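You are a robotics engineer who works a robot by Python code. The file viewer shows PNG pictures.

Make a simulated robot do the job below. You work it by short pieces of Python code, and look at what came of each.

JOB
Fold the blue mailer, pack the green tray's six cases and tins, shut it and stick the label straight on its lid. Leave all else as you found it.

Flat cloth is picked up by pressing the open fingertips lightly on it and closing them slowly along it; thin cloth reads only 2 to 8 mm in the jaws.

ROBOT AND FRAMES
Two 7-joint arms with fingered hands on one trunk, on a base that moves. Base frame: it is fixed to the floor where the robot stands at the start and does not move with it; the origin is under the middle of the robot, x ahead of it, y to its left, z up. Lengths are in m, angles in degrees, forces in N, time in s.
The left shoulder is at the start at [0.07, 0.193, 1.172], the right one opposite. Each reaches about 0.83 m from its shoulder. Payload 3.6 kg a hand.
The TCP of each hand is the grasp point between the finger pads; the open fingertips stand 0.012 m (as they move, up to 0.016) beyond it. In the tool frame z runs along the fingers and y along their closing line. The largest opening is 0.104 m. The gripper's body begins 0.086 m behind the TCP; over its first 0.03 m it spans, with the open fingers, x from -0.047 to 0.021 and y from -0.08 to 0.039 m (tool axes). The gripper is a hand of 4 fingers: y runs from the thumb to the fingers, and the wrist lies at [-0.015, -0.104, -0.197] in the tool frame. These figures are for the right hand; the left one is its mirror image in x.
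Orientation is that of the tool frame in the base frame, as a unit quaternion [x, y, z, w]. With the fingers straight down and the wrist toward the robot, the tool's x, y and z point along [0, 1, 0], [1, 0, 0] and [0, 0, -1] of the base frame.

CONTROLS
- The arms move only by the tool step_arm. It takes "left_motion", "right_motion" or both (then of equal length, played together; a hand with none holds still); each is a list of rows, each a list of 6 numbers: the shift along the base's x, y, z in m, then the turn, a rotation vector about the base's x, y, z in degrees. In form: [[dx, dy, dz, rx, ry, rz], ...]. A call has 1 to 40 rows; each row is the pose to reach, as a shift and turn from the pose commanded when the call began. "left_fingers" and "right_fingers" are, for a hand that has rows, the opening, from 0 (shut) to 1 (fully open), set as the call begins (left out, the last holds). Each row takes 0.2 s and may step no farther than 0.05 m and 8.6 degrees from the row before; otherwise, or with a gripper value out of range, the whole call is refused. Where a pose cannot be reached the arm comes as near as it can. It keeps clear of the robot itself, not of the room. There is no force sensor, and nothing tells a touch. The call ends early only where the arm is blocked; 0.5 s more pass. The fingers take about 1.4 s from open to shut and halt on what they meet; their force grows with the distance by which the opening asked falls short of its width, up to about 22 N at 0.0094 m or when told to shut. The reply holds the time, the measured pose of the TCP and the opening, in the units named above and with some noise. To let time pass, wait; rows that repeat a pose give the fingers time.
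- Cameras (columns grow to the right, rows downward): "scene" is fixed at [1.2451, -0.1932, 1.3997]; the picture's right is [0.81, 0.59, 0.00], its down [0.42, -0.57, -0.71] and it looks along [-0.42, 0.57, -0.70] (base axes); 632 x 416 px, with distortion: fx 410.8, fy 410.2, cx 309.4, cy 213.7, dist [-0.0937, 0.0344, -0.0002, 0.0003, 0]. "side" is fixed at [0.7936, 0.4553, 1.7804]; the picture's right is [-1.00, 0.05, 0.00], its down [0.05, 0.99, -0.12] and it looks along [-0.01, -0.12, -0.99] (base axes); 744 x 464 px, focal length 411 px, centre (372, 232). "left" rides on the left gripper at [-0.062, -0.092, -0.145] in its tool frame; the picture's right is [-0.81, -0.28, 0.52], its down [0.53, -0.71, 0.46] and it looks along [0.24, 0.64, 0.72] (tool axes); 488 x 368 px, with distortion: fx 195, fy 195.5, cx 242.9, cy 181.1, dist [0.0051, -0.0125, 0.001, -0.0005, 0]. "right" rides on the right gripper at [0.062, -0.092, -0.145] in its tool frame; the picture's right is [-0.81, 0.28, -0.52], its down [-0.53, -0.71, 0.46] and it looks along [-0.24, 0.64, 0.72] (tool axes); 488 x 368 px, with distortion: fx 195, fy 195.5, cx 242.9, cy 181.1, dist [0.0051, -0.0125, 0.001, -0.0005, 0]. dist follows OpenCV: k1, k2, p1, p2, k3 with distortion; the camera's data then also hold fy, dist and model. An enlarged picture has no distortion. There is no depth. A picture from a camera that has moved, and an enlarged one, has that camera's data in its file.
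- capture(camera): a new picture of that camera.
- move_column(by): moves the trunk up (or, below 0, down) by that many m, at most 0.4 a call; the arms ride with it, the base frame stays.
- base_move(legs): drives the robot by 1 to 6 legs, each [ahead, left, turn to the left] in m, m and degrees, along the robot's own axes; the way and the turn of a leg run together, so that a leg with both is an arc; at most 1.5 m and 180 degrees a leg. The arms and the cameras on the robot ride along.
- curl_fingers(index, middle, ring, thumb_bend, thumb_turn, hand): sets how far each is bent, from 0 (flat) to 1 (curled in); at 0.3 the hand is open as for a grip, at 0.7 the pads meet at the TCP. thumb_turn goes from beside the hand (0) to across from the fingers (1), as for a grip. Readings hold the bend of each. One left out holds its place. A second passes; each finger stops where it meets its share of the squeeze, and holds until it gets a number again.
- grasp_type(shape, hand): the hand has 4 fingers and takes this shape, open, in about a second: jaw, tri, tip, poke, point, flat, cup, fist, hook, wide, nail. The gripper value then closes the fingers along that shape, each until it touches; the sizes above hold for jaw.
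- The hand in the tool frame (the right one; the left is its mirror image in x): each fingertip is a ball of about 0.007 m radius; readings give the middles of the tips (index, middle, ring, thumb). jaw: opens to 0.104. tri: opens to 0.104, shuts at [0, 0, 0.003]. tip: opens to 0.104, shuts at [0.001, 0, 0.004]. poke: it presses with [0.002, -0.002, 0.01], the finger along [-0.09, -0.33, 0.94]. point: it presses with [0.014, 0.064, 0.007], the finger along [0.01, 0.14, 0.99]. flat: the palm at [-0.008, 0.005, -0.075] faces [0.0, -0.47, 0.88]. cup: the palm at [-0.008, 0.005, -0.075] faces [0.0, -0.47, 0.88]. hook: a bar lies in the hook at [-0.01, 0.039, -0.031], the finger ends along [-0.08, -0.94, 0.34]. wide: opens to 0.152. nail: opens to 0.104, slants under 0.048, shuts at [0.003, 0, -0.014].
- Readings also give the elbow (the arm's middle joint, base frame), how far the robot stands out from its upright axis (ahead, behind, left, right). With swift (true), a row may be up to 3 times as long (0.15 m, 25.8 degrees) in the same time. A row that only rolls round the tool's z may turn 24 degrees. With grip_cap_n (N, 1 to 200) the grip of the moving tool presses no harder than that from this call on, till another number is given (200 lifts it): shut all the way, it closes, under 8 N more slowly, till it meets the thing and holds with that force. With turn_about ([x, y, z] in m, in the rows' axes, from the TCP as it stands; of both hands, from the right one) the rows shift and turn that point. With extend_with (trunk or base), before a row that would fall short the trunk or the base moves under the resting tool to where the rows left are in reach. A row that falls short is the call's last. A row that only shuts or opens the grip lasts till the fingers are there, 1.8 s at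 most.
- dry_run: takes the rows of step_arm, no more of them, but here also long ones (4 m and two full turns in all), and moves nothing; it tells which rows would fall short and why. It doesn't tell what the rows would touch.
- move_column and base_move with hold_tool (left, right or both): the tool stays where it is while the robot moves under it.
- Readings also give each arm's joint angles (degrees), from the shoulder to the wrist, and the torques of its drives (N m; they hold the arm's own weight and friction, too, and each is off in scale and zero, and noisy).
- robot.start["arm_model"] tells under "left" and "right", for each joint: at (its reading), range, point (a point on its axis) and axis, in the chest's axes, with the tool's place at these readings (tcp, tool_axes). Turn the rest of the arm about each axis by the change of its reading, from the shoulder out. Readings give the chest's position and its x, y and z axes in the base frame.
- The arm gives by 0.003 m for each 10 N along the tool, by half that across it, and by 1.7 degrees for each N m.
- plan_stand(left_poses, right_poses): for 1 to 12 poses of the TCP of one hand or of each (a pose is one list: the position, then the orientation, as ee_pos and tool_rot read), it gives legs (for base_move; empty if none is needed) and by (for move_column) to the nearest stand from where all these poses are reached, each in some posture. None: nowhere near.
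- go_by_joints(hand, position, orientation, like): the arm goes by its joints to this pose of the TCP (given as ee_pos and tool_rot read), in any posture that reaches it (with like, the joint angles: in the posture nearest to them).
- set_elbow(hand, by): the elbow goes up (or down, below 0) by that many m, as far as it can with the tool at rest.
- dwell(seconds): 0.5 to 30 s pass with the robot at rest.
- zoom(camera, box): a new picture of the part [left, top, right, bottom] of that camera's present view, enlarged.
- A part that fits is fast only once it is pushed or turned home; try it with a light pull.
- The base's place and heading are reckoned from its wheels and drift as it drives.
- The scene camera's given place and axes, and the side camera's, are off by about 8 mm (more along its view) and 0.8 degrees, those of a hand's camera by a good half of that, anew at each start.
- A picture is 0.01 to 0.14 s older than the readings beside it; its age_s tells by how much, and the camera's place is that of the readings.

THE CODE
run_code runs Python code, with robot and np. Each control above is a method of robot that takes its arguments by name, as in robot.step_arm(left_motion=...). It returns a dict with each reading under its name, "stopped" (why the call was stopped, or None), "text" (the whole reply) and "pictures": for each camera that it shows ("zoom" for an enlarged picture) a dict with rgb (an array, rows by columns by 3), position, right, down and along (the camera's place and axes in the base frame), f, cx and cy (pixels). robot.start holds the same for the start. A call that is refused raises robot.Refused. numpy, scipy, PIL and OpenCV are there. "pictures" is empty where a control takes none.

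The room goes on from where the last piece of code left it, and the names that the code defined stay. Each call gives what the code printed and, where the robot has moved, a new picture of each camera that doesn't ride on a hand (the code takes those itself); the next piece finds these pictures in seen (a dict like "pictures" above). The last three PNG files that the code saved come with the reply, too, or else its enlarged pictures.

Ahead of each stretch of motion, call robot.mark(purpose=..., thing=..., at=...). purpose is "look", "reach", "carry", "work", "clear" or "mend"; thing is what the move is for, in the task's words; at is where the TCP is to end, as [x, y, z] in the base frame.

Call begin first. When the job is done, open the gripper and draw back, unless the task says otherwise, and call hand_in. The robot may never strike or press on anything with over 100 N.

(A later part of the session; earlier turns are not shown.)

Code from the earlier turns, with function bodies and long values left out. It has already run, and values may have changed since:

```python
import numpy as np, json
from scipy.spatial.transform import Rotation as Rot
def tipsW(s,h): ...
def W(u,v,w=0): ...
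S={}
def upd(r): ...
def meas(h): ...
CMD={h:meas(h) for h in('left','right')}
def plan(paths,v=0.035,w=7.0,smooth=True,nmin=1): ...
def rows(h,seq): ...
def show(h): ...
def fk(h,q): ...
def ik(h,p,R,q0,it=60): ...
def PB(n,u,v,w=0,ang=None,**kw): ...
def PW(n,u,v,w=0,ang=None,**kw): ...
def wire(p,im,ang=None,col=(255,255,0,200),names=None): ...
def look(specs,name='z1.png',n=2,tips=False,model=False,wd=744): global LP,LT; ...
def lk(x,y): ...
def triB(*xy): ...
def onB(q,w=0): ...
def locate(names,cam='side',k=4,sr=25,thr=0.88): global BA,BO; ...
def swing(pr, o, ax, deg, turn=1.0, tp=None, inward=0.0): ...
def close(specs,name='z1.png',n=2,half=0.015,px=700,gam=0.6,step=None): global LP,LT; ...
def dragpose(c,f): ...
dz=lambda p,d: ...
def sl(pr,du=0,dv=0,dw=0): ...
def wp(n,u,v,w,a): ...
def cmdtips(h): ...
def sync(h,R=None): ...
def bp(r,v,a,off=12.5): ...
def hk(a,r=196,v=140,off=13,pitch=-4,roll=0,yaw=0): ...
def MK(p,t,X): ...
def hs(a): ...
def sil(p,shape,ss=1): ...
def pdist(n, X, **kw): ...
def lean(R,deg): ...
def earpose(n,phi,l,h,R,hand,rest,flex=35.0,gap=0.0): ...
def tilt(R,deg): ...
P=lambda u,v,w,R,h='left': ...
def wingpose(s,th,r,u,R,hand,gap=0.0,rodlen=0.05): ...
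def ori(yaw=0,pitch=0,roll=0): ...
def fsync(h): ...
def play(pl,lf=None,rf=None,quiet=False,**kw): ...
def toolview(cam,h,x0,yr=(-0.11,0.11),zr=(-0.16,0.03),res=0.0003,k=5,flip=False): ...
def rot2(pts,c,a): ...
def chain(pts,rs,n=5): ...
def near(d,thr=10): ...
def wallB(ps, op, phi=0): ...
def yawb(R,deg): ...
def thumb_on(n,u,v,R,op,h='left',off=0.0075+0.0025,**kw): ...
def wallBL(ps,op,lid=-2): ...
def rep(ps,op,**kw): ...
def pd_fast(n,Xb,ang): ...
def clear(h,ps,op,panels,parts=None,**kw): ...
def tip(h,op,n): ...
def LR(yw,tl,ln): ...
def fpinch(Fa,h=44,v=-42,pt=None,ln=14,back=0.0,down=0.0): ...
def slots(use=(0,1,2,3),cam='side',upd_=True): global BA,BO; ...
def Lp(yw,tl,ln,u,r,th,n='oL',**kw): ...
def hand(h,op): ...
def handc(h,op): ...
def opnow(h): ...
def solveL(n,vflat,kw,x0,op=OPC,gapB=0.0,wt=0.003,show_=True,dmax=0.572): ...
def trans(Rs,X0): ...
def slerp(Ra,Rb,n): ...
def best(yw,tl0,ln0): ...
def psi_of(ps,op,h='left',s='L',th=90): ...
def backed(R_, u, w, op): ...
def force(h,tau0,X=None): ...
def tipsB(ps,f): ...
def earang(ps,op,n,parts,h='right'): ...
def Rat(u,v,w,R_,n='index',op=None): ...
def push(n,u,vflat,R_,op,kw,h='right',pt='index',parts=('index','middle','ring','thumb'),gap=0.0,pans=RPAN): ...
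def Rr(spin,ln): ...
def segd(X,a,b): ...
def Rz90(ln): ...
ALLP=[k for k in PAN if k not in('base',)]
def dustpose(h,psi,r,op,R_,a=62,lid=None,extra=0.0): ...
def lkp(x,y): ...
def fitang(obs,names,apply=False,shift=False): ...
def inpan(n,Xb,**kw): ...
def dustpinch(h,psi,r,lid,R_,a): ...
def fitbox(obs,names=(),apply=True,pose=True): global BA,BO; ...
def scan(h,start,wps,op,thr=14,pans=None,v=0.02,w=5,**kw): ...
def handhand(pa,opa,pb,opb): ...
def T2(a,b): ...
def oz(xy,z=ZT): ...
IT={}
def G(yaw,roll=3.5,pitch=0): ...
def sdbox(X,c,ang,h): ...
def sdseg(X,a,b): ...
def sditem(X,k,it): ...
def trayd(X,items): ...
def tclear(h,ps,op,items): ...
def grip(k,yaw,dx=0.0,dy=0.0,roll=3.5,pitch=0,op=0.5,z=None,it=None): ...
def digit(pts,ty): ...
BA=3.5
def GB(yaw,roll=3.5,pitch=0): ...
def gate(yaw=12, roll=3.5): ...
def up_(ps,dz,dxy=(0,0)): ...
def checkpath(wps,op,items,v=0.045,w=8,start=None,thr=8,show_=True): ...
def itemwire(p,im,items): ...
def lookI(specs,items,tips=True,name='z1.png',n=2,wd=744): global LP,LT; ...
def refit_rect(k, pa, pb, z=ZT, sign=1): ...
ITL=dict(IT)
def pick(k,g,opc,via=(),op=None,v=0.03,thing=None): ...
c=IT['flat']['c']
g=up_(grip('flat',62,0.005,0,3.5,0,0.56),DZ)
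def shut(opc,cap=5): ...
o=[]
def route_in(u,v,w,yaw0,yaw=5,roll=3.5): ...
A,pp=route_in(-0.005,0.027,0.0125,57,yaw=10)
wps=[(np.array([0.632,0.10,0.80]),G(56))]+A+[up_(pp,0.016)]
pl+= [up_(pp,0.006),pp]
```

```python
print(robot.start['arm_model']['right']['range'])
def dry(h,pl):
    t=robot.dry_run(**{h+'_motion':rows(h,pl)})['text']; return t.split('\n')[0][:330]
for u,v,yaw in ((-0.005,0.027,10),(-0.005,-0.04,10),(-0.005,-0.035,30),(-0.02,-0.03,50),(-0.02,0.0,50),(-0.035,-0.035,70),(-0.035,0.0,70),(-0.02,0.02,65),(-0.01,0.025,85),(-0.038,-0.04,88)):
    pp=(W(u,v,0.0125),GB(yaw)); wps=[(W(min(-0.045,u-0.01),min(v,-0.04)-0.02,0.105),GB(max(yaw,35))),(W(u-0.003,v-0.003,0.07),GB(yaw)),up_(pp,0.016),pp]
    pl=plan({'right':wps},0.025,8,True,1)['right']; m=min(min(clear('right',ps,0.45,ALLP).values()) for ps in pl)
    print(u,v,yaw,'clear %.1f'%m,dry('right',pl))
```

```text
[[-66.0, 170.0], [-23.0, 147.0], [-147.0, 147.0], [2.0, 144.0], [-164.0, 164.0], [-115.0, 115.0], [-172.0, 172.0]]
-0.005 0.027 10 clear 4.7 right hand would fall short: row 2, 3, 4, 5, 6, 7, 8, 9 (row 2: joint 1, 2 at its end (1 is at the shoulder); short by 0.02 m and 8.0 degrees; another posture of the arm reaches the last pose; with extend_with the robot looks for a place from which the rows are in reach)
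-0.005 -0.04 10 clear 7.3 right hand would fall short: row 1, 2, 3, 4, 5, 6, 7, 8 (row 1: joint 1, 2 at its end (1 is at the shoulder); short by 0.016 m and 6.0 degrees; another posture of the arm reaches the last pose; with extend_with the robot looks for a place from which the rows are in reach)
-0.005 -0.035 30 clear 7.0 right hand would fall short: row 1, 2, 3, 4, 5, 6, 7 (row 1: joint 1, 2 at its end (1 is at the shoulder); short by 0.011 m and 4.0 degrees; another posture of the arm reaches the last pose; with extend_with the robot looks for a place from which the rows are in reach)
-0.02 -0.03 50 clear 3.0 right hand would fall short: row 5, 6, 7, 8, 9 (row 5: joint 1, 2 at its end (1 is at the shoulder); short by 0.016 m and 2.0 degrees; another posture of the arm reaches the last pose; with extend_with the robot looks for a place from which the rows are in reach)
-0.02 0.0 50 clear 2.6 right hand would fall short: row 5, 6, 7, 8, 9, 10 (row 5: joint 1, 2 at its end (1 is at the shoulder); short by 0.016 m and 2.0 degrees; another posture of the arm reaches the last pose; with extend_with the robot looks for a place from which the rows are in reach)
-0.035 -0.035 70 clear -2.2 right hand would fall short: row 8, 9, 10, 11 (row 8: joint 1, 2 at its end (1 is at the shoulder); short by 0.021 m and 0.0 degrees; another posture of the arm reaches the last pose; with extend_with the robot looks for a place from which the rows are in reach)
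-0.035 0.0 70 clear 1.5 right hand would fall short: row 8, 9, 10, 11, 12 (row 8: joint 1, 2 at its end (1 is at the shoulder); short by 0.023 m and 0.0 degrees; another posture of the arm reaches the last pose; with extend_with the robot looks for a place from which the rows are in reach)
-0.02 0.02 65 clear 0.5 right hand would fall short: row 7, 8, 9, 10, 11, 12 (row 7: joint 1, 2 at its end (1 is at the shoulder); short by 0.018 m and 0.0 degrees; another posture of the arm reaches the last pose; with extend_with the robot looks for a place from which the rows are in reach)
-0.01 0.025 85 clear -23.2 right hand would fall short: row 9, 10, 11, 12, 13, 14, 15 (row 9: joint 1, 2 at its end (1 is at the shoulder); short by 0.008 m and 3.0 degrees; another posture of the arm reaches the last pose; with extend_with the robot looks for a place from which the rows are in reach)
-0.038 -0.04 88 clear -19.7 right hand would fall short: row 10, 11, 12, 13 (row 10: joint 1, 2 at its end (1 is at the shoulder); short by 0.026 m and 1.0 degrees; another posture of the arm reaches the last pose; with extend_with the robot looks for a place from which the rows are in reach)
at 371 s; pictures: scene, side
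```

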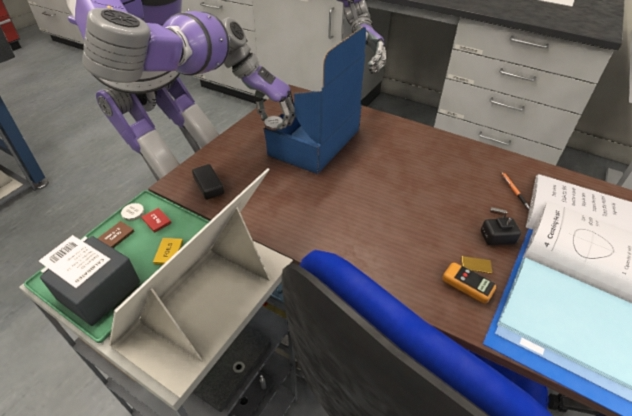

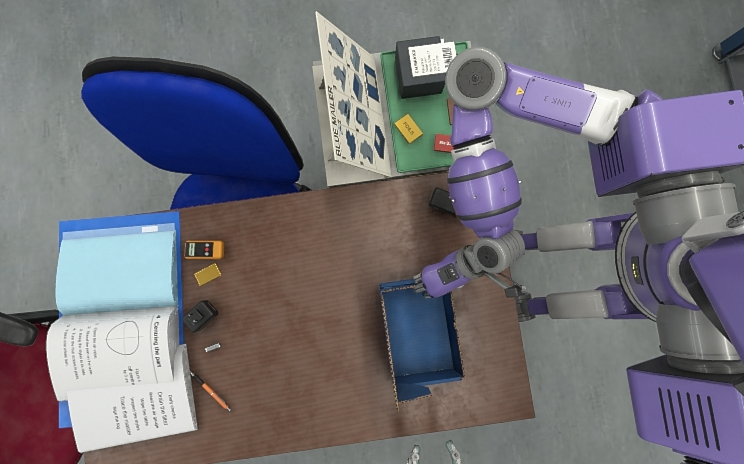

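```python
def simq(h,pl,q=None):
    q=np.array(S[h+'_joint angles'] if q is None else q); out=[]
    for p,R_ in pl:
        q,e=ik(h,p,R_,q); out.append((q.copy(),e))
    return out
back=plan({'right':[(W(-0.060,-0.140,0.108),GB(22,3.5,-4)),(np.array([0.655,0.27,0.835]),G(35,3.5,-4)),(np.array([0.635,0.15,0.83]),G(40))]},0.03,8,True,1)['right']
for ps,(q,e) in zip(back,simq('right',back)): print(ps[0].round(3),q.round(),'%.4f'%e,fk('right',q)[2][3].round(3))
```

```text
[0.656 0.453 0.85 ] [-65. 140.  66. 133.  36. -64.  89.] 0.0000 [0.606 0.116 1.147]
[0.656 0.425 0.85 ] [-63. 134.  64. 134.  36. -60.  83.] 0.0000 [0.587 0.087 1.153]
[0.656 0.397 0.848] [-62. 128.  61. 135.  36. -55.  78.] 0.0000 [0.565 0.062 1.157]
[0.656 0.37  0.845] [-60. 122.  59. 136.  36. -51.  72.] 0.0000 [0.541 0.039 1.161]
[0.656 0.342 0.842] [-59. 116.  56. 135.  38. -46.  65.] 0.0000 [0.516 0.02  1.164]
[0.656 0.315 0.839] [-56. 111.  53. 134.  41. -41.  57.] 0.0000 [0.49  0.004 1.167]
[0.655 0.287 0.836] [-53. 106.  50. 133.  46. -37.  47.] 0.0000 [ 0.464 -0.009  1.168]
[0.655 0.259 0.834] [-50. 100.  47. 131.  53. -34.  35.] 0.0002 [ 0.436 -0.019  1.167]
[0.652 0.232 0.833] [-48.  94.  45. 129.  61. -32.  21.] 0.0000 [ 0.406 -0.028  1.162]
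[0.647 0.204 0.832] [-46.  88.  44. 126.  71. -31.   5.] 0.0000 [ 0.375 -0.032  1.154]
[0.641 0.177 0.831] [-46.  83.  45. 124.  82. -32. -10.] 0.0000 [ 0.347 -0.034  1.146]
[0.635 0.15  0.83 ] [-46.  79.  47. 120.  92. -34. -24.] 0.0000 [ 0.324 -0.033  1.14 ]
at 371 s; pictures: none, as the robot has not moved
```

```python
Q=simq('right',back)
def ikn(h,p,R_,qs):
    return ik(h,p,R_,qs,200)
gp_=(W(-0.060,-0.150,0.112),GB(20,3.5,-4))
for i in (1,3,5,7):
    q0=Q[i][0]
    for tgt in (back[3],gp_):
        for seed in ([60,45,-60,135,30,-50,80],[85,45,-90,135,30,-50,80]):
            q1,e=ikn('right',*tgt,seed)
            T=[fk('right',q0+(q1-q0)*t) for t in np.linspace(0,1,21)]
            X=np.array([t[0] for t in T]); dev=sdseg(X,X[0],X[-1]+1e-6).max(); til=max(np.degrees(np.arccos(-t[1][2,2])) for t in T)
            print(i,tgt[0].round(2),q1.round(),'dev %.3f tilt %.0f'%(dev,til),'x',X[:,0].min().round(2),X[:,0].max().round(2),'y',X[:,1].min().round(2),'z',X[:,2].min().round(3),X[:,2].max().round(2))
```

```text
1 [0.66 0.37 0.85] [ 75.  60. -71. 136.  40. -66.  50.] dev 0.246 tilt 18 x 0.66 0.71 y 0.13 z 0.833 0.89
1 [0.66 0.37 0.85] [ 98.  62. -96. 136.  39. -58.  60.] dev 0.249 tilt 17 x 0.66 0.71 y 0.12 z 0.835 0.89
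1 [0.66 0.43 0.85] [ 77.  46. -72. 135.  35. -80.  61.] dev 0.314 tilt 17 x 0.65 0.71 y 0.11 z 0.821 0.89
1 [0.66 0.43 0.85] [ 97.  48. -93. 135.  36. -71.  73.] dev 0.307 tilt 15 x 0.66 0.71 y 0.12 z 0.828 0.89
3 [0.66 0.37 0.85] [ 75.  60. -71. 136.  40. -66.  50.] dev 0.214 tilt 12 x 0.65 0.68 y 0.16 z 0.832 0.87
3 [0.66 0.37 0.85] [ 98.  62. -96. 136.  39. -58.  60.] dev 0.210 tilt 10 x 0.66 0.68 y 0.16 z 0.834 0.87
3 [0.66 0.43 0.85] [ 77.  46. -72. 135.  35. -80.  61.] dev 0.227 tilt 12 x 0.65 0.68 y 0.14 z 0.819 0.87
3 [0.66 0.43 0.85] [ 97.  48. -93. 135.  36. -71.  73.] dev 0.215 tilt 15 x 0.66 0.68 y 0.15 z 0.826 0.87
5 [0.66 0.37 0.85] [ 75.  60. -71. 136.  40. -66.  50.] dev 0.135 tilt 8 x 0.65 0.67 y 0.18 z 0.828 0.85
5 [0.66 0.37 0.85] [ 98.  62. -96. 136.  39. -58.  60.] dev 0.127 tilt 11 x 0.65 0.66 y 0.19 z 0.83 0.85
5 [0.66 0.43 0.85] [ 77.  46. -72. 135.  35. -80.  61.] dev 0.147 tilt 12 x 0.65 0.67 y 0.17 z 0.814 0.85
5 [0.66 0.43 0.85] [ 97.  48. -93. 135.  36. -71.  73.] dev 0.133 tilt 17 x 0.65 0.67 y 0.18 z 0.821 0.85
7 [0.66 0.37 0.85] [ 75.  60. -71. 136.  40. -66.  50.] dev 0.064 tilt 10 x 0.64 0.66 y 0.2 z 0.822 0.85
7 [0.66 0.37 0.85] [ 98.  62. -96. 136.  39. -58.  60.] dev 0.055 tilt 13 x 0.64 0.66 y 0.2 z 0.824 0.85
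7 [0.66 0.43 0.85] [ 77.  46. -72. 135.  35. -80.  61.] dev 0.077 tilt 14 x 0.63 0.66 y 0.18 z 0.807 0.85
7 [0.66 0.43 0.85] [ 97.  48. -93. 135.  36. -71.  73.] dev 0.064 tilt 19 x 0.64 0.66 y 0.2 z 0.814 0.85
at 371 s; pictures: none, as the robot has not moved
```

```python
def gbj(h,ps,like):
    r=upd(robot.go_by_joints(hand=h,position=[float(x) for x in ps[0]],orientation=[float(x) for x in Rot.from_matrix(ps[1]).as_quat()],like=[float(x) for x in like]))
    if r.get('stopped'): print(r['text'][-500:]); CMD[h]=meas(h)
    else: CMD[h]=ps
    show(h)
def safeplay(pl,**kw):
    t=robot.dry_run(**{h+'_motion':rows(h,s[:40]) for h,s in pl.items()})['text']
    if 'every row is in reach' not in t: print('NOT RUN:',t[:420]); return None
    return play(pl,**kw)
MK('mend','grey FLAT tin: bring the elbow down',back[3])
play({'right':back[:6]},quiet=True)
tg=(np.array([0.656,0.37,0.848]),back[3][1]); q1,e=ikn('right',*tg,[60,45,-60,135,30,-50,80])
gbj('right',tg,q1); fsync('right'); print(S['right_opening'])
A,pp=route_in(-0.005,0.027,0.0125,57,yaw=10)
pl=checkpath(A[1:]+[up_(pp,0.016)],0.42,ITL,v=0.03)+[up_(pp,0.006),pp]
MK('carry','grey FLAT tin',pp)
if S['right_opening']>0.038: safeplay({'right':pl})
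lookI([('right',pp[0],2),('left',pp[0],2.5)],{})
```

```text
right tcp [ -66.4 -208.   106.5] err [0.  0.3 0.4] 0.2 deg open 0.0382 tips [[-47.9, -191.7, 101.3], [-37.4, -205.5, 99.9], [-35.0, -224.3, 103.7], [-90.9, -219.6, 105.4]] 
   q [75.9, 60.4, -71.0, 135.6, 41.0, -66.1, 50.3] tau [7.4, 3.87, 7.04, 4.62, -0.68, 0.49, 0.03] elbow [-258. -533.  317.]
cmd [ -66.1 -208.3  106. ] meas [ -66.4 -208.   106.5] res 0.0010 [ 0.38  0.31 -0.17]
0.0382
10 rows, least wrist distance 0.284
right tcp [-4.6 27.4 13.2] err [0.4 0.4 0.7] 0.8 deg open 0.0371 tips [[17.8, 38.2, 9.6], [24.4, 22.2, 8.8], [22.1, 3.4, 10.6], [-31.2, 22.5, 10.1]] 
   q [73.6, 8.9, -83.4, 96.4, 11.7, -79.5, 75.1] tau [9.32, -2.2, 5.35, 5.14, -0.2, 0.09, -0.05] elbow [-163. -297.  216.]
at 381 s; pictures: scene, side, z1.png
```

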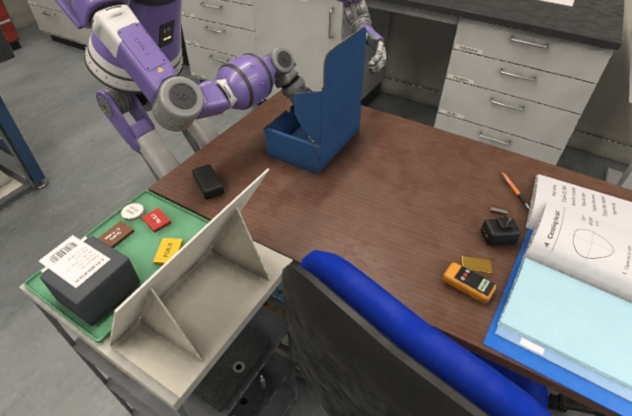

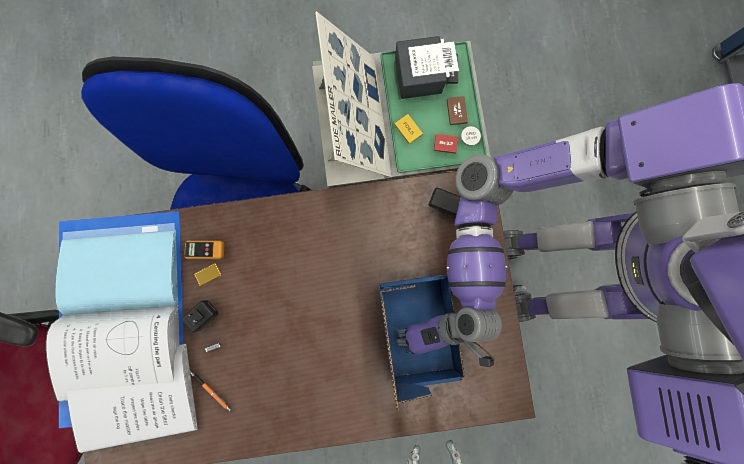

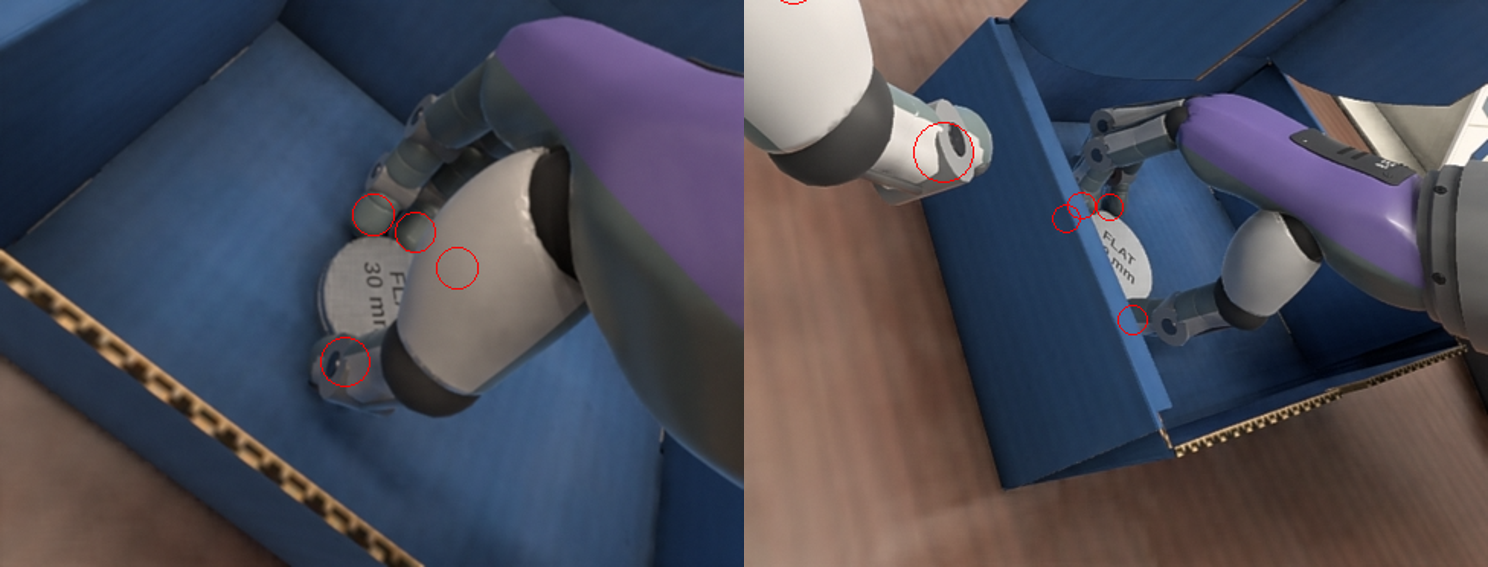

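```python
DZ=-0.0010
def swivel(h,q,dz):
    q=np.array(q,float); p,R_,pts,ax=fk(h,q); z0=pts[3][2]
    for _ in range(400):
        pp_,RR,pts,ax=fk(h,q); J=np.vstack([np.cross(ax,pp_-pts).T,0.3*ax.T]); n=np.linalg.svd(J)[2][-1]
        dzn=np.cross(ax[:3],pts[3]-pts[:3])[:,2]@n[:3]; err=z0+dz-pts[3][2]
        if abs(err)<0.002 or abs(dzn)<0.01: break
        q,_e=ik(h,p,R_,q+n*np.sign(dzn*err)*1.0)
    return q
GP={'brown':(IT['brown']['ang'],0.008,0,3.5,0,0.55),'yellow':(32.5,0.011,-0.001,3.5,0,0.51),'red':(79.1,0.008,0,3.5,0,0.53),'grid':(76,0.005,0,3.5,0,0.6),'black':(-93.7,0.001,0,20,2.7,0.88)}
PLC={'brown':(-0.005,-0.040,0.0125,0),'yellow':(-0.005,-0.037,0.0205,0),'red':(-0.005,-0.040,0.0285,0),'grid':(-0.005,0.027,0.0205,10),'black':(-0.002,0.078,0.016,0)}
def trip(k,prev):
    yaw=GP[k][0]; roll=GP[k][3]; g=up_(grip(k,*GP[k]),DZ)
    A0,_=route_in(*PLC[prev][:3],yaw,yaw=PLC[prev][3]); A1,pp=route_in(*PLC[k][:3],yaw,yaw=PLC[k][3],roll=roll)
    over=(np.array([g[0][0]*0.6+0.655*0.4,g[0][1]*0.6+0.27*0.4,0.805]),G(yaw*0.9,roll))
    return A0[::-1]+[over,up_(g,0.02)],g,[up_(g,0.022),over]+A1+[up_(pp,0.016)],pp
PLC['flat']=(-0.005,0.027,0.0125,10)
def simall(q,order):
    prev='flat'; sv=CMD['right']
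    for k in order:
        o,g,c_,pp=trip(k,prev); p1=plan({'right':o+[g]},0.035,8,True,1)['right']; CMD['right']=g; p2=plan({'right':c_+[pp]},0.035,8,True,1)['right']; CMD['right']=pp
        a=simq('right',p1,q); b=simq('right',p2,a[-1][0]); q=b[-1][0]; al=a+b
        print(k,len(p1),len(p2),'pick',a[-1][0].round(),'place',q.round(),'err %.3f'%max(e for _,e in al),'least elbow z %.2f'%min(fk('right',x)[2][3][2] for x,_ in al),'nearest 90: %.0f'%min(abs(x[1]-90) for x,_ in al)); prev=k
    CMD['right']=sv
for dz in (0,-0.03,-0.06):
    q=swivel('right',S['right_joint angles'],dz); print(dz,q.round(),fk('right',q)[2][3].round(3)); simall(q,['brown','yellow','red','grid','black'])
```

```text
0 [ 74.   9. -83.  96.  12. -80.  75.] [0.565 0.273 0.957]
brown 20 19 pick [  79.  104. -111.  116.  -28.  -12.  115.] place [ 66.  17. -75. 105.   6. -85.  76.] err 0.000 least elbow z 0.93 nearest 90: 0
yellow 17 17 pick [ 52.  85. -63.  96. 117. -21. -46.] place [ 66.  17. -74. 106.   6. -86.  75.] err 0.000 least elbow z 0.93 nearest 90: 0
red 18 17 pick [ 56.  87. -69. 100. 129. -45. -94.] place [ 66.  17. -74. 107.   7. -87.  75.] err 0.000 least elbow z 0.94 nearest 90: 0
grid 19 19 pick [  59.   97.  -83.  107.  141.  -36. -107.] place [ 68.   8. -76.  98.   8. -81.  69.] err 0.000 least elbow z 0.94 nearest 90: 1
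black 24 26 pick [ 56.  96. -87. 114.  14. -62. 171.] place [ 77.   7. -89.  93.  11. -69.  99.] err 0.000 least elbow z 0.94 nearest 90: 1
-0.03 [ 65.   7. -74.  96.   6. -81.  66.] [0.535 0.279 0.928]
brown 20 19 pick [ 61. 103. -96. 116. -41. -15. 132.] place [ 57.  14. -66. 105.   1. -85.  67.] err 0.000 least elbow z 0.91 nearest 90: 0
yellow 17 17 pick [ 32.  84. -40.  96. 112. -23. -43.] place [ 57.  13. -64. 106.   0. -87.  66.] err 0.000 least elbow z 0.91 nearest 90: 0
red 18 17 pick [ 34.  87. -46. 100. 127. -46. -93.] place [ 57.  14. -64. 107.   1. -88.  65.] err 0.000 least elbow z 0.91 nearest 90: 0
grid 19 19 pick [  40.   97.  -66.  107.  145.  -35. -110.] place [ 58.   5. -66.  98.   1. -82.  58.] err 0.000 least elbow z 0.91 nearest 90: 1
black 24 26 pick [-21.  49.  25. 114.   7. -71. 122.] place [ 56.   2. -65.  93.  -1. -71.  75.] err 0.000 least elbow z 0.90 nearest 90: 32
-0.06 [ 54.   3. -61.  96.  -3. -81.  53.] [0.489 0.299 0.898]
brown 20 19 pick [-47.  59.  36. 116.  56. -22.  15.] place [ 52.  12. -60. 105.  -3. -85.  61.] err 0.000 least elbow z 0.90 nearest 90: 14
yellow 17 17 pick [ 14.  79. -16.  96. 103. -29. -39.] place [ 52.  11. -58. 106.  -4. -87.  59.] err 0.000 least elbow z 0.89 nearest 90: 0
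red 18 17 pick [ 13.  84. -22. 100. 123. -48. -91.] place [ 52.  11. -57. 107.  -3. -88.  58.] err 0.000 least elbow z 0.89 nearest 90: 1
grid 19 19 pick [  30.   98.  -58.  107.  148.  -34. -113.] place [ 54.   3. -60.  98.  -2. -82.  52.] err 0.000 least elbow z 0.90 nearest 90: 2
black 24 26 pick [ -3.  24.  35. 114.  -1. -73.  89.] place [ 46.  -4. -53.  93.  -8. -70.  62.] err 0.000 least elbow z 0.87 nearest 90: 61
at 381 s; pictures: none, as the robot has not moved
```

```python
def outbound(k,prev,run=True,hover=0.02):
    o,g,c_,pp=trip(k,prev); sv=CMD['right']; op=GP[k][5]
    o[-1]=up_(g,hover)
    p1=checkpath(o,op,ITL,v=0.042); CMD['right']=g; p2=plan({'right':c_},0.045,8.4,True,1)['right']; CMD['right']=sv
    allp=p1+[g]+p2+[pp]
    if len(allp)>40: allp=p1[::2]+[g]+p2[1::2]+[pp]
    t=dry('right',allp); print(len(allp),t)
    if run and 'every row' in t:
        MK('clear',NAME[prev],o[0]); play({'right':[CMD['right']]},rf=min(op,0.58),quiet=True)
        MK('reach',NAME[k],g); play({'right':p1},rf=op)
    return g,c_,pp
NAME={'flat':'grey FLAT tin','brown':'brown SLIPS case','yellow':'yellow FOILS case','red':'red Ra 3.2 case','grid':'white GRID tin','black':'black 1 mm/100 case'}
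g,c_,pp=outbound('brown','flat')
c=IT['brown']['c']; lookI([('right',c,2.5),('side',c,6),('side',W(0,0,0),5)],ITL)
```

```text
16 rows, least wrist distance 0.271
33 every row is in reach
right tcp [-187.9 -523.    33.9] err [-1.4  2.2  0.3] 0.5 deg open 0.0571 tips [[-151.9, -518.9, 30.4], [-152.4, -535.9, 29.9], [-152.4, -552.9, 31.3], [-223.7, -520.6, 30.6]] 
   q [73.9, 107.6, -103.8, 120.3, -20.7, -12.1, 108.9] tau [-0.56, 8.7, 5.74, 1.91, -0.2, -0.2, -0.04] elbow [-455. -574.  470.]
at 387 s; pictures: scene, side, z1.png
```

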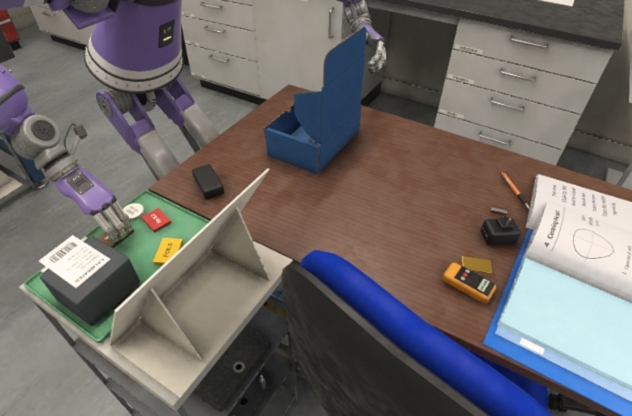

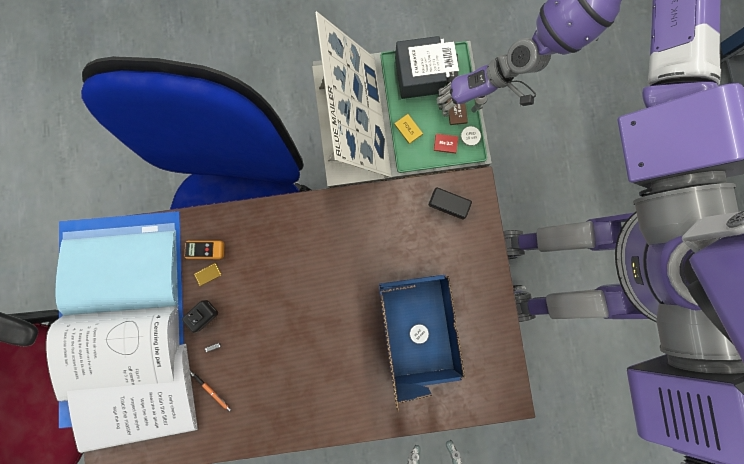

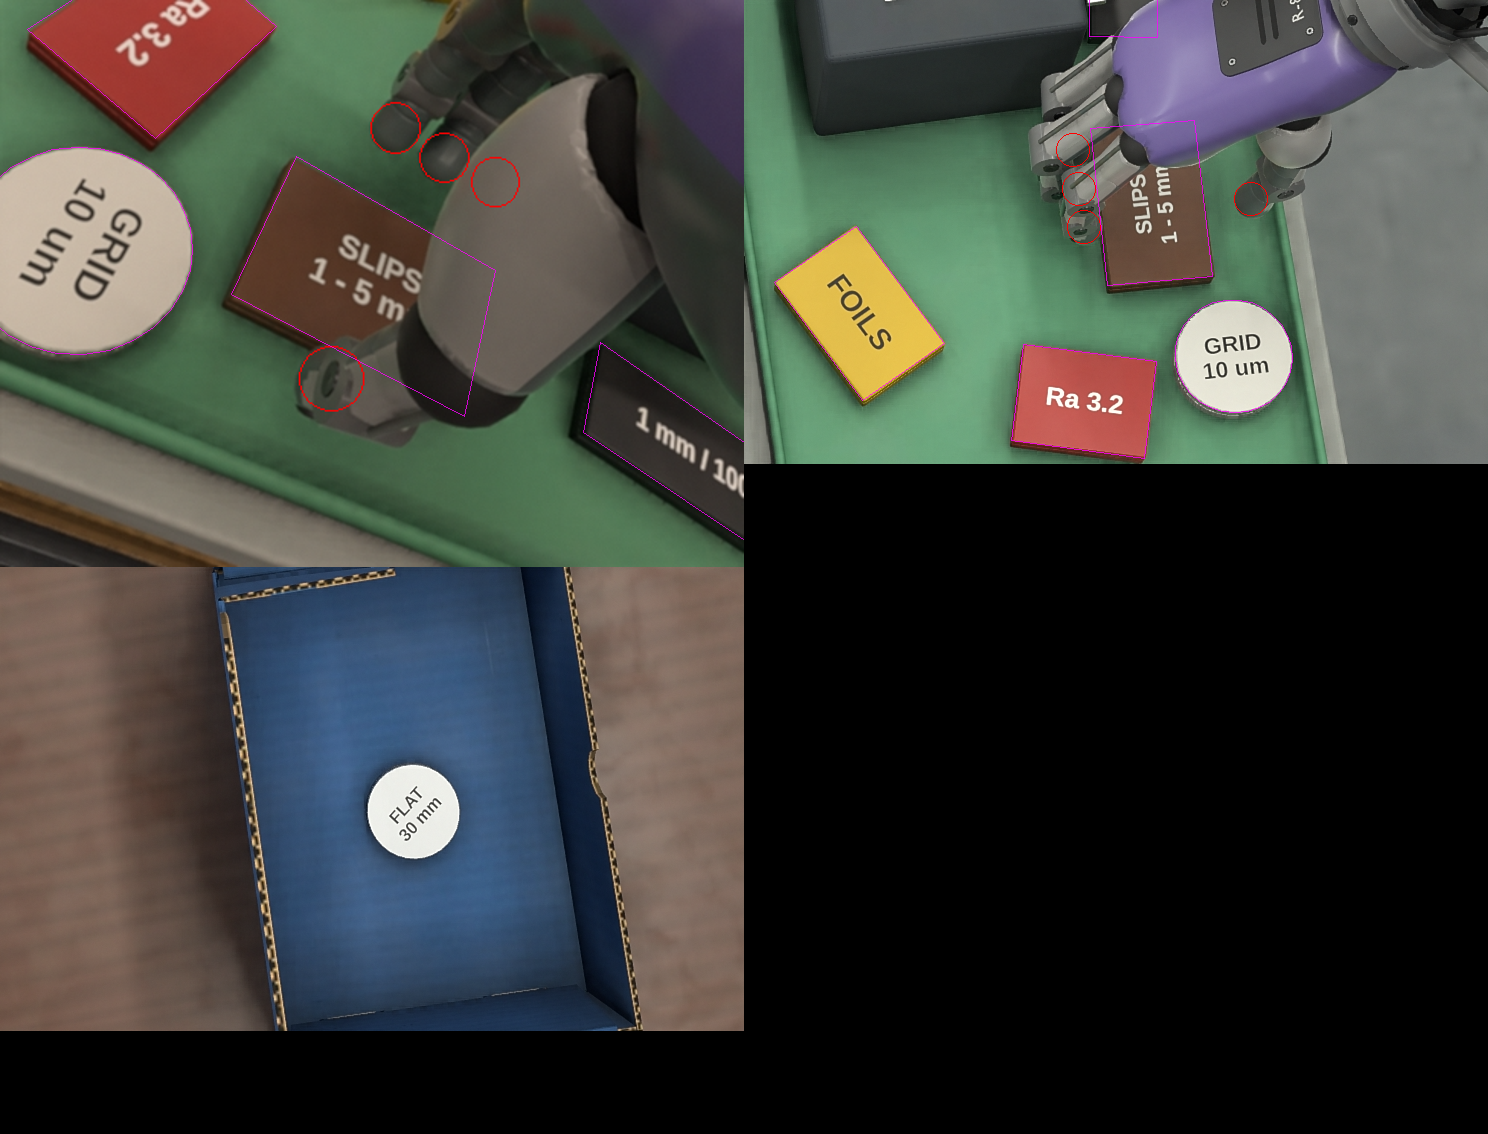

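```python
print('flat in box',onB((413,811),8))
def grab(k,g,opc,cap=5):
    MK('reach',NAME[k],g)
    play({'right':[up_(g,0.010),up_(g,0.003),g]},quiet=True)
    z=tipsW(S,'right')[:,2]; print('down err',((meas('right')[0]-g[0])*1000).round(1),z.round(4))
    if max(z[1],z[3])>0.7575: print('tips too high'); return False
    shut(opc,cap); return True
g=up_(g,-0.0005)
if grab('brown',g,0.33):
    MK('carry',NAME['brown'],pp)
    play({'right':[up_(g,0.005),up_(g,0.013),up_(g,0.022)]},quiet=True); print(S['right_opening'])
lookI([('right',c+np.array([0,0,0.02]),2.5),('scene',c,6)],ITL)
```

```text
flat in box [-2.5 16.   8. ]
down err [-0.7  0.4  1.8] [0.7534 0.7536 0.7545 0.7534]
opening 0.0456 tips z [0.7537 0.7535 0.7557 0.7541] tool [[6.0, 27.9, 3.7], [-10.8, 30.7, 3.2], [-27.7, 27.8, 0.2], [0.1, -29.2, 2.8]]
0.042
at 390 s; pictures: scene, side, z1.png
```

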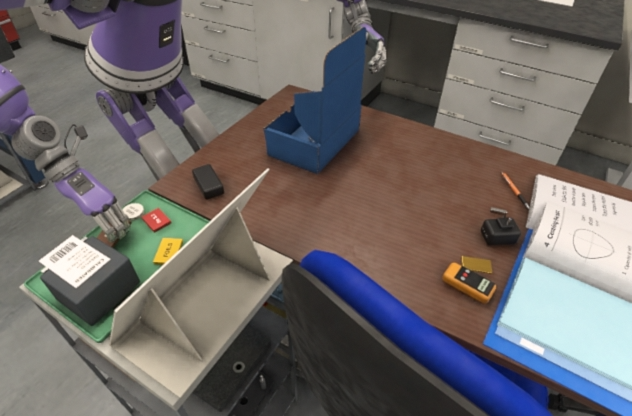

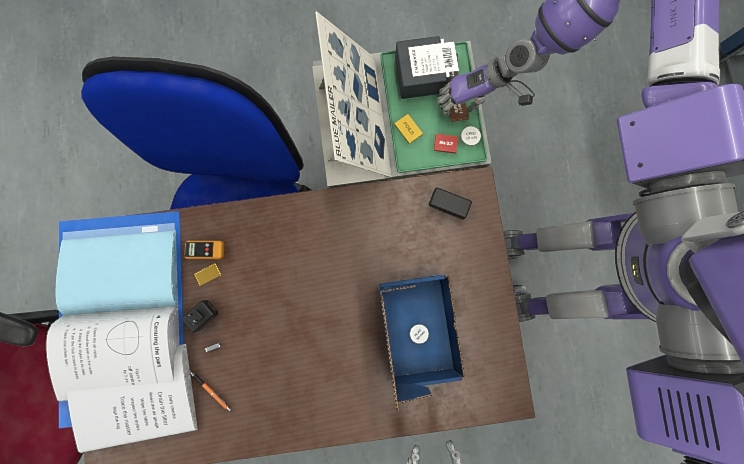

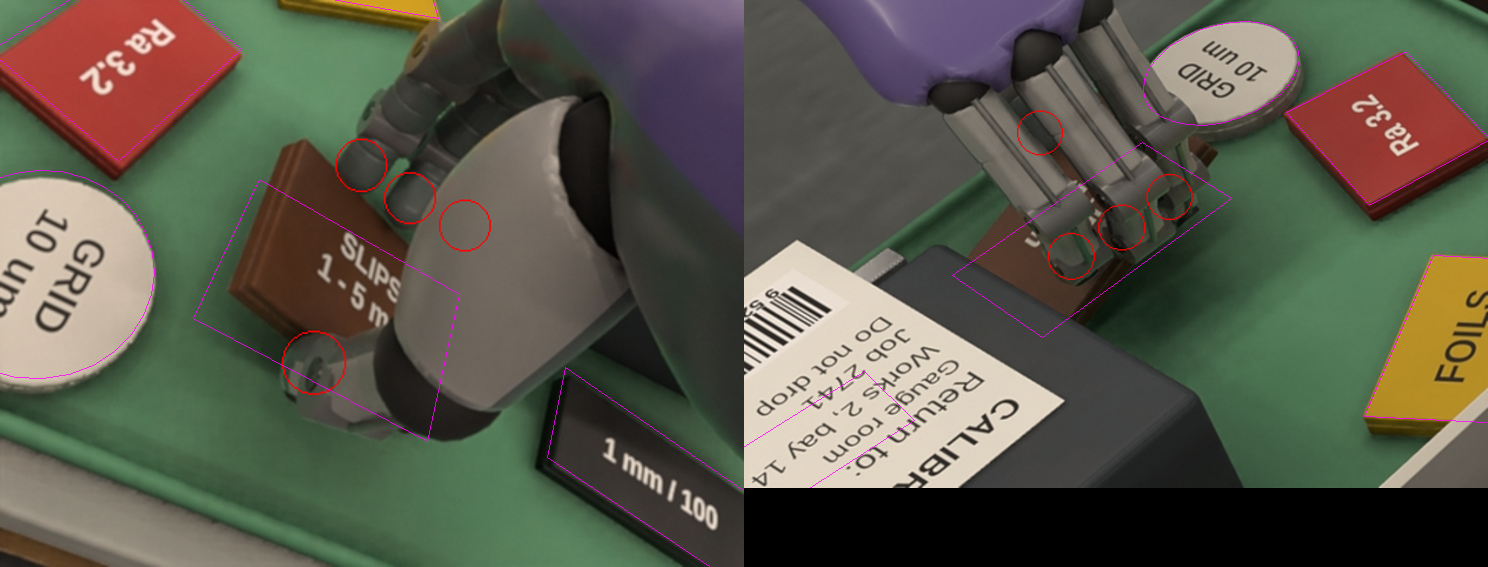

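```python
p,R_=meas('right'); print(((tipsW(S,'right')-p)@R_*1000).round(1).tolist(),tipsW(S,'right').round(4))
lookI([('right',p+np.array([0,0,-0.005]),4),('side',p,6),('scene',p,6),('left',p,6)],{},tips=False,wd=900)
```

```text
[[6.0, 27.9, 3.7], [-10.6, 26.9, 2.8], [-27.6, 26.4, -0.3], [0.6, -28.4, 2.8]] [[0.5929 0.0517 0.7748]
 [0.5924 0.0351 0.7749]
 [0.5925 0.0179 0.7772]
 [0.5368 0.0444 0.7754]]
at 390 s; pictures: z1.png
```

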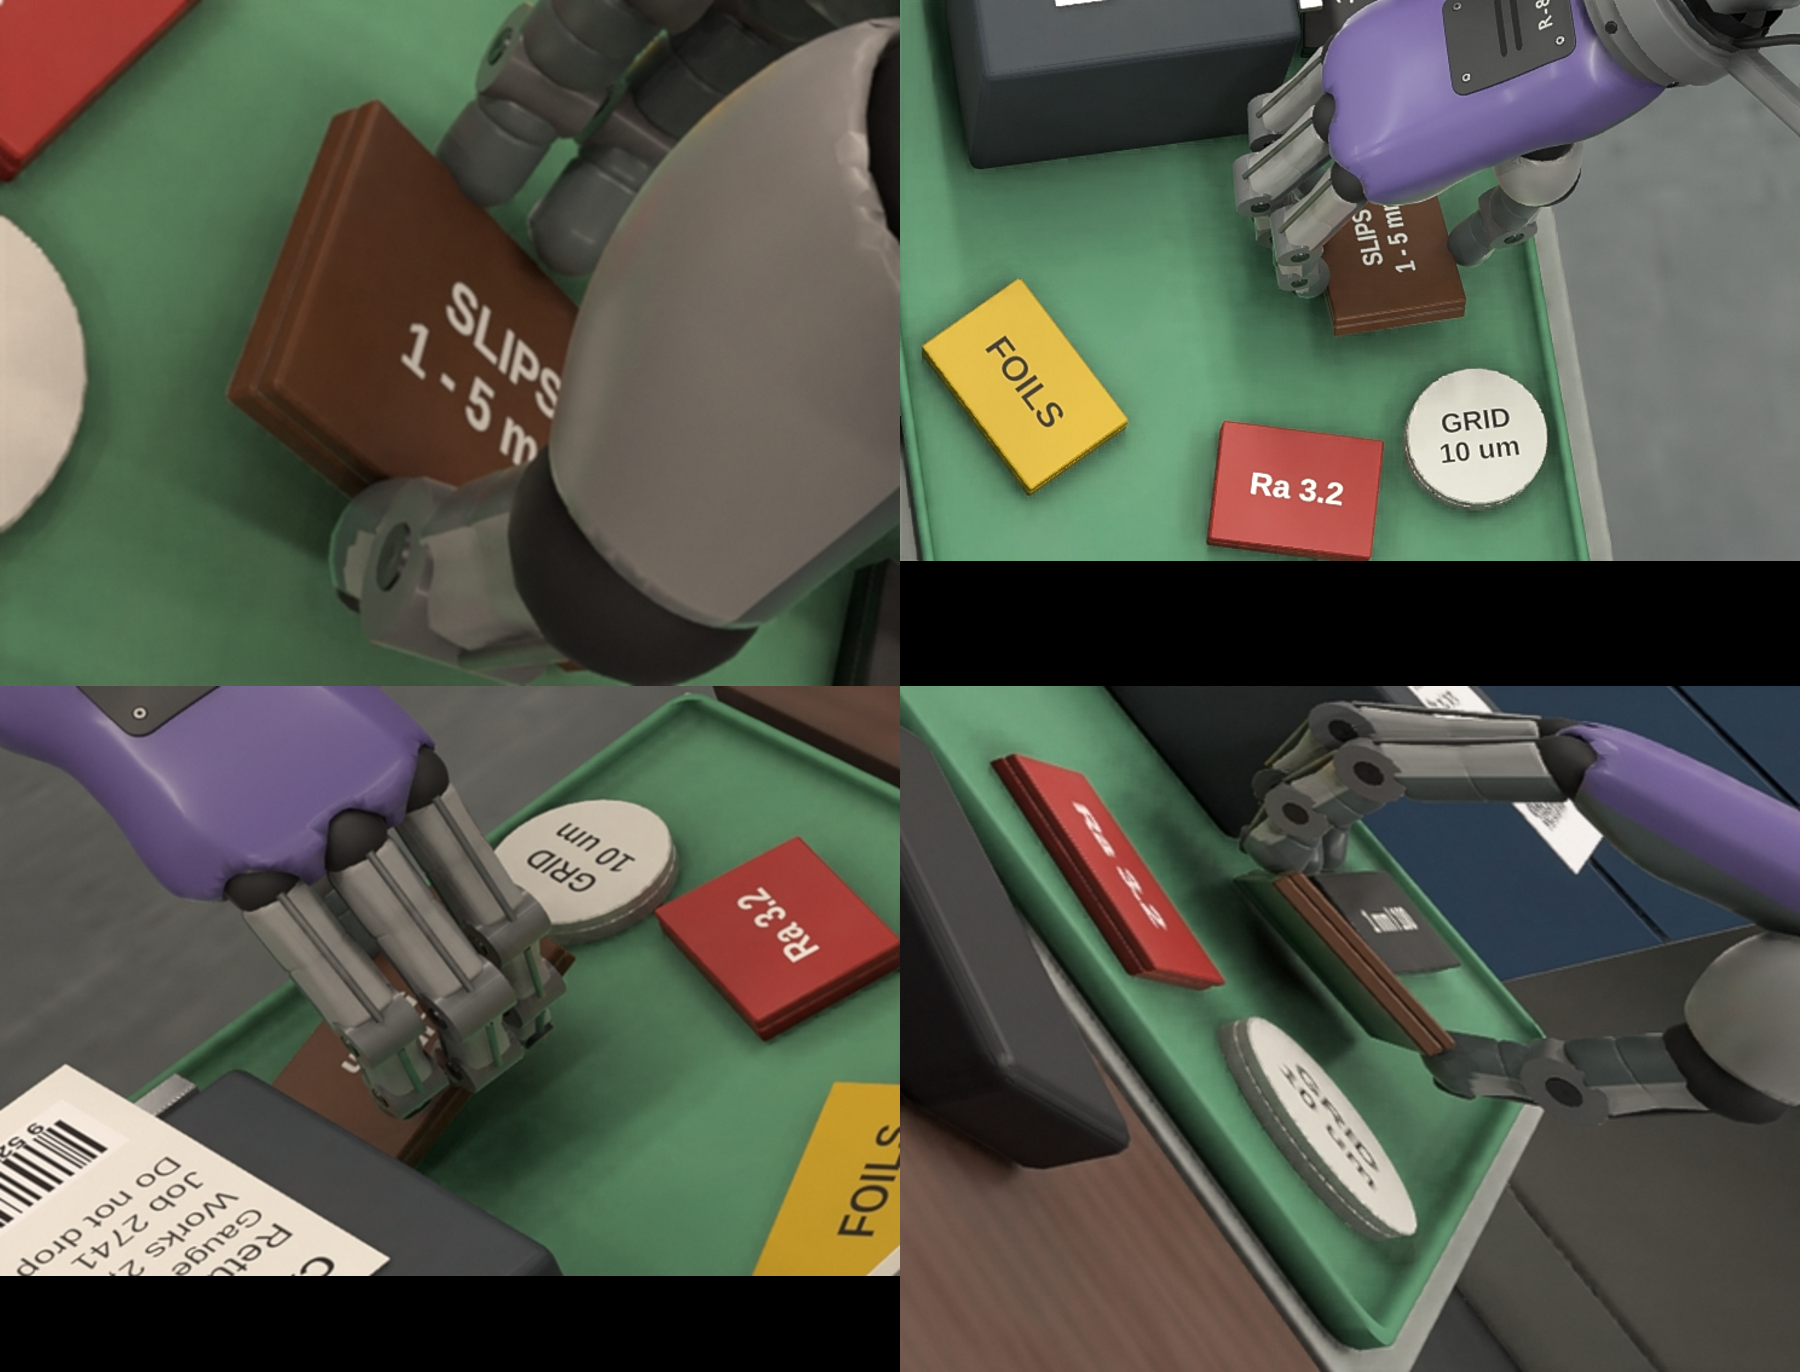

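```python
MK('mend',NAME['brown'],g)
play({'right':[up_(g,0.013),up_(g,0.006),up_(g,0.004)]},quiet=True)
play({'right':[up_(g,0.004)]},rf=0.56,quiet=True)
lookI([('right',c,2.5),('side',c,6)],ITL)
```

```text
at 392 s; pictures: scene, side, z1.png
```

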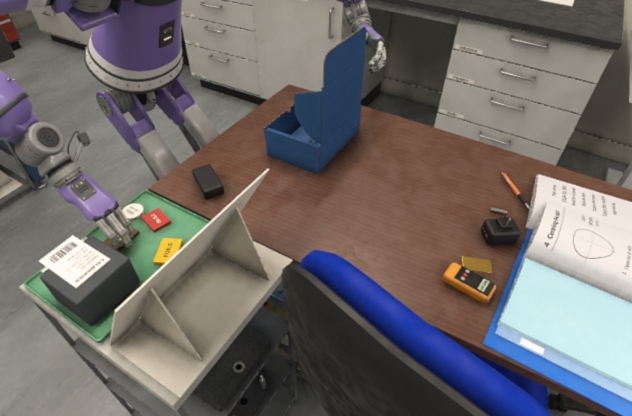

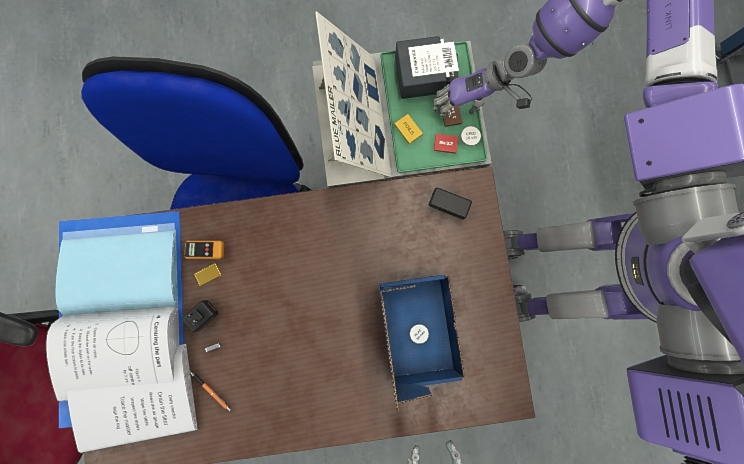

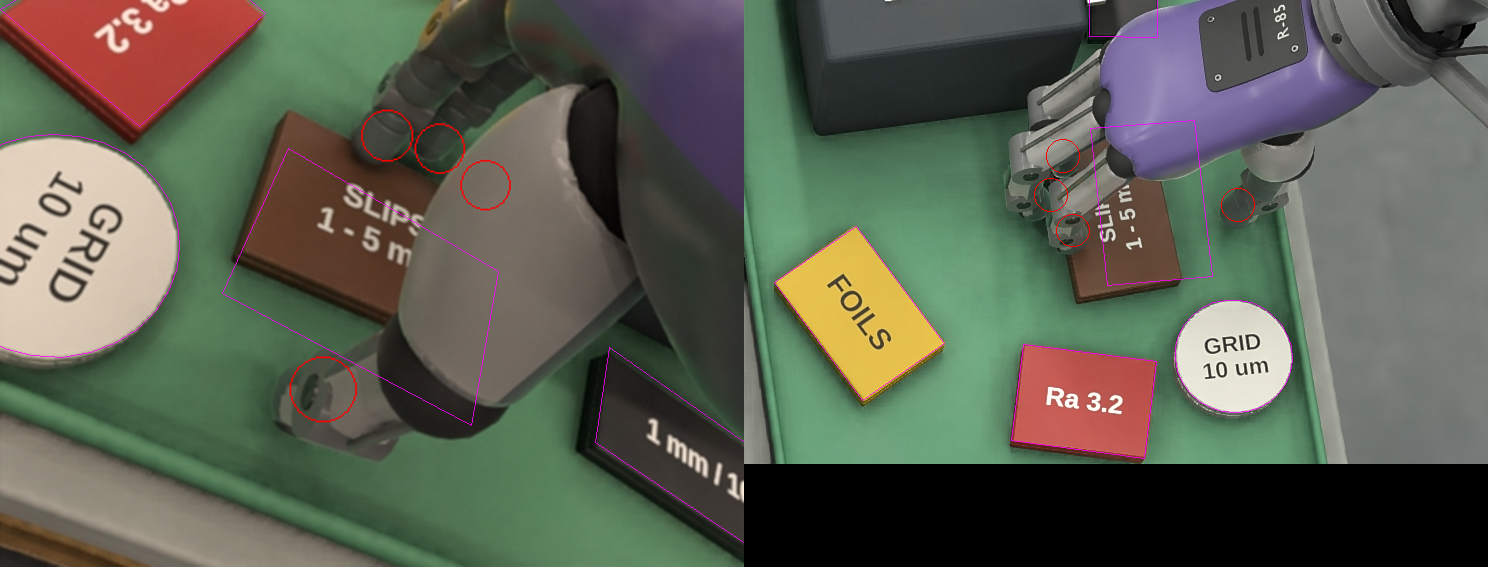

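```python
refit_rect('brown',(1076,298),(1181,277)); ITL['brown']=IT['brown']
GP['brown']=(IT['brown']['ang'],-0.001,0,6,1,0.56)
g=up_(grip('brown',*GP['brown']),DZ); print(near(tclear('right',g,0.56,ITL),9))
p0=CMD['right']
play({'right':[up_(p0,0.007),up_(p0,0.011,(0.003,0)),up_(g,0.015,(-0.004,0.003)),up_(g,0.013)]},quiet=True)
c=IT['brown']['c']; print(tipsW(S,'right').round(4)); lookI([('right',c,2.5),('side',c,6)],ITL)
```

```text
brown end width 46.3 centre [0.5828 0.0383 0.7527] ang 8.6
{'index/floor': 0.8, 'index/brown': 6.6, 'middle/floor': -1.0, 'middle/brown': 6.6, 'ring/floor': 1.3, 'ring/brown': 6.6, 'thumb/floor': -0.8, 'thumb/brown': 6.5}
[[0.616  0.048  0.7655]
 [0.6177 0.0317 0.7641]
 [0.6222 0.0161 0.7661]
 [0.546  0.0324 0.765 ]]
at 394 s; pictures: scene, side, z1.png
```

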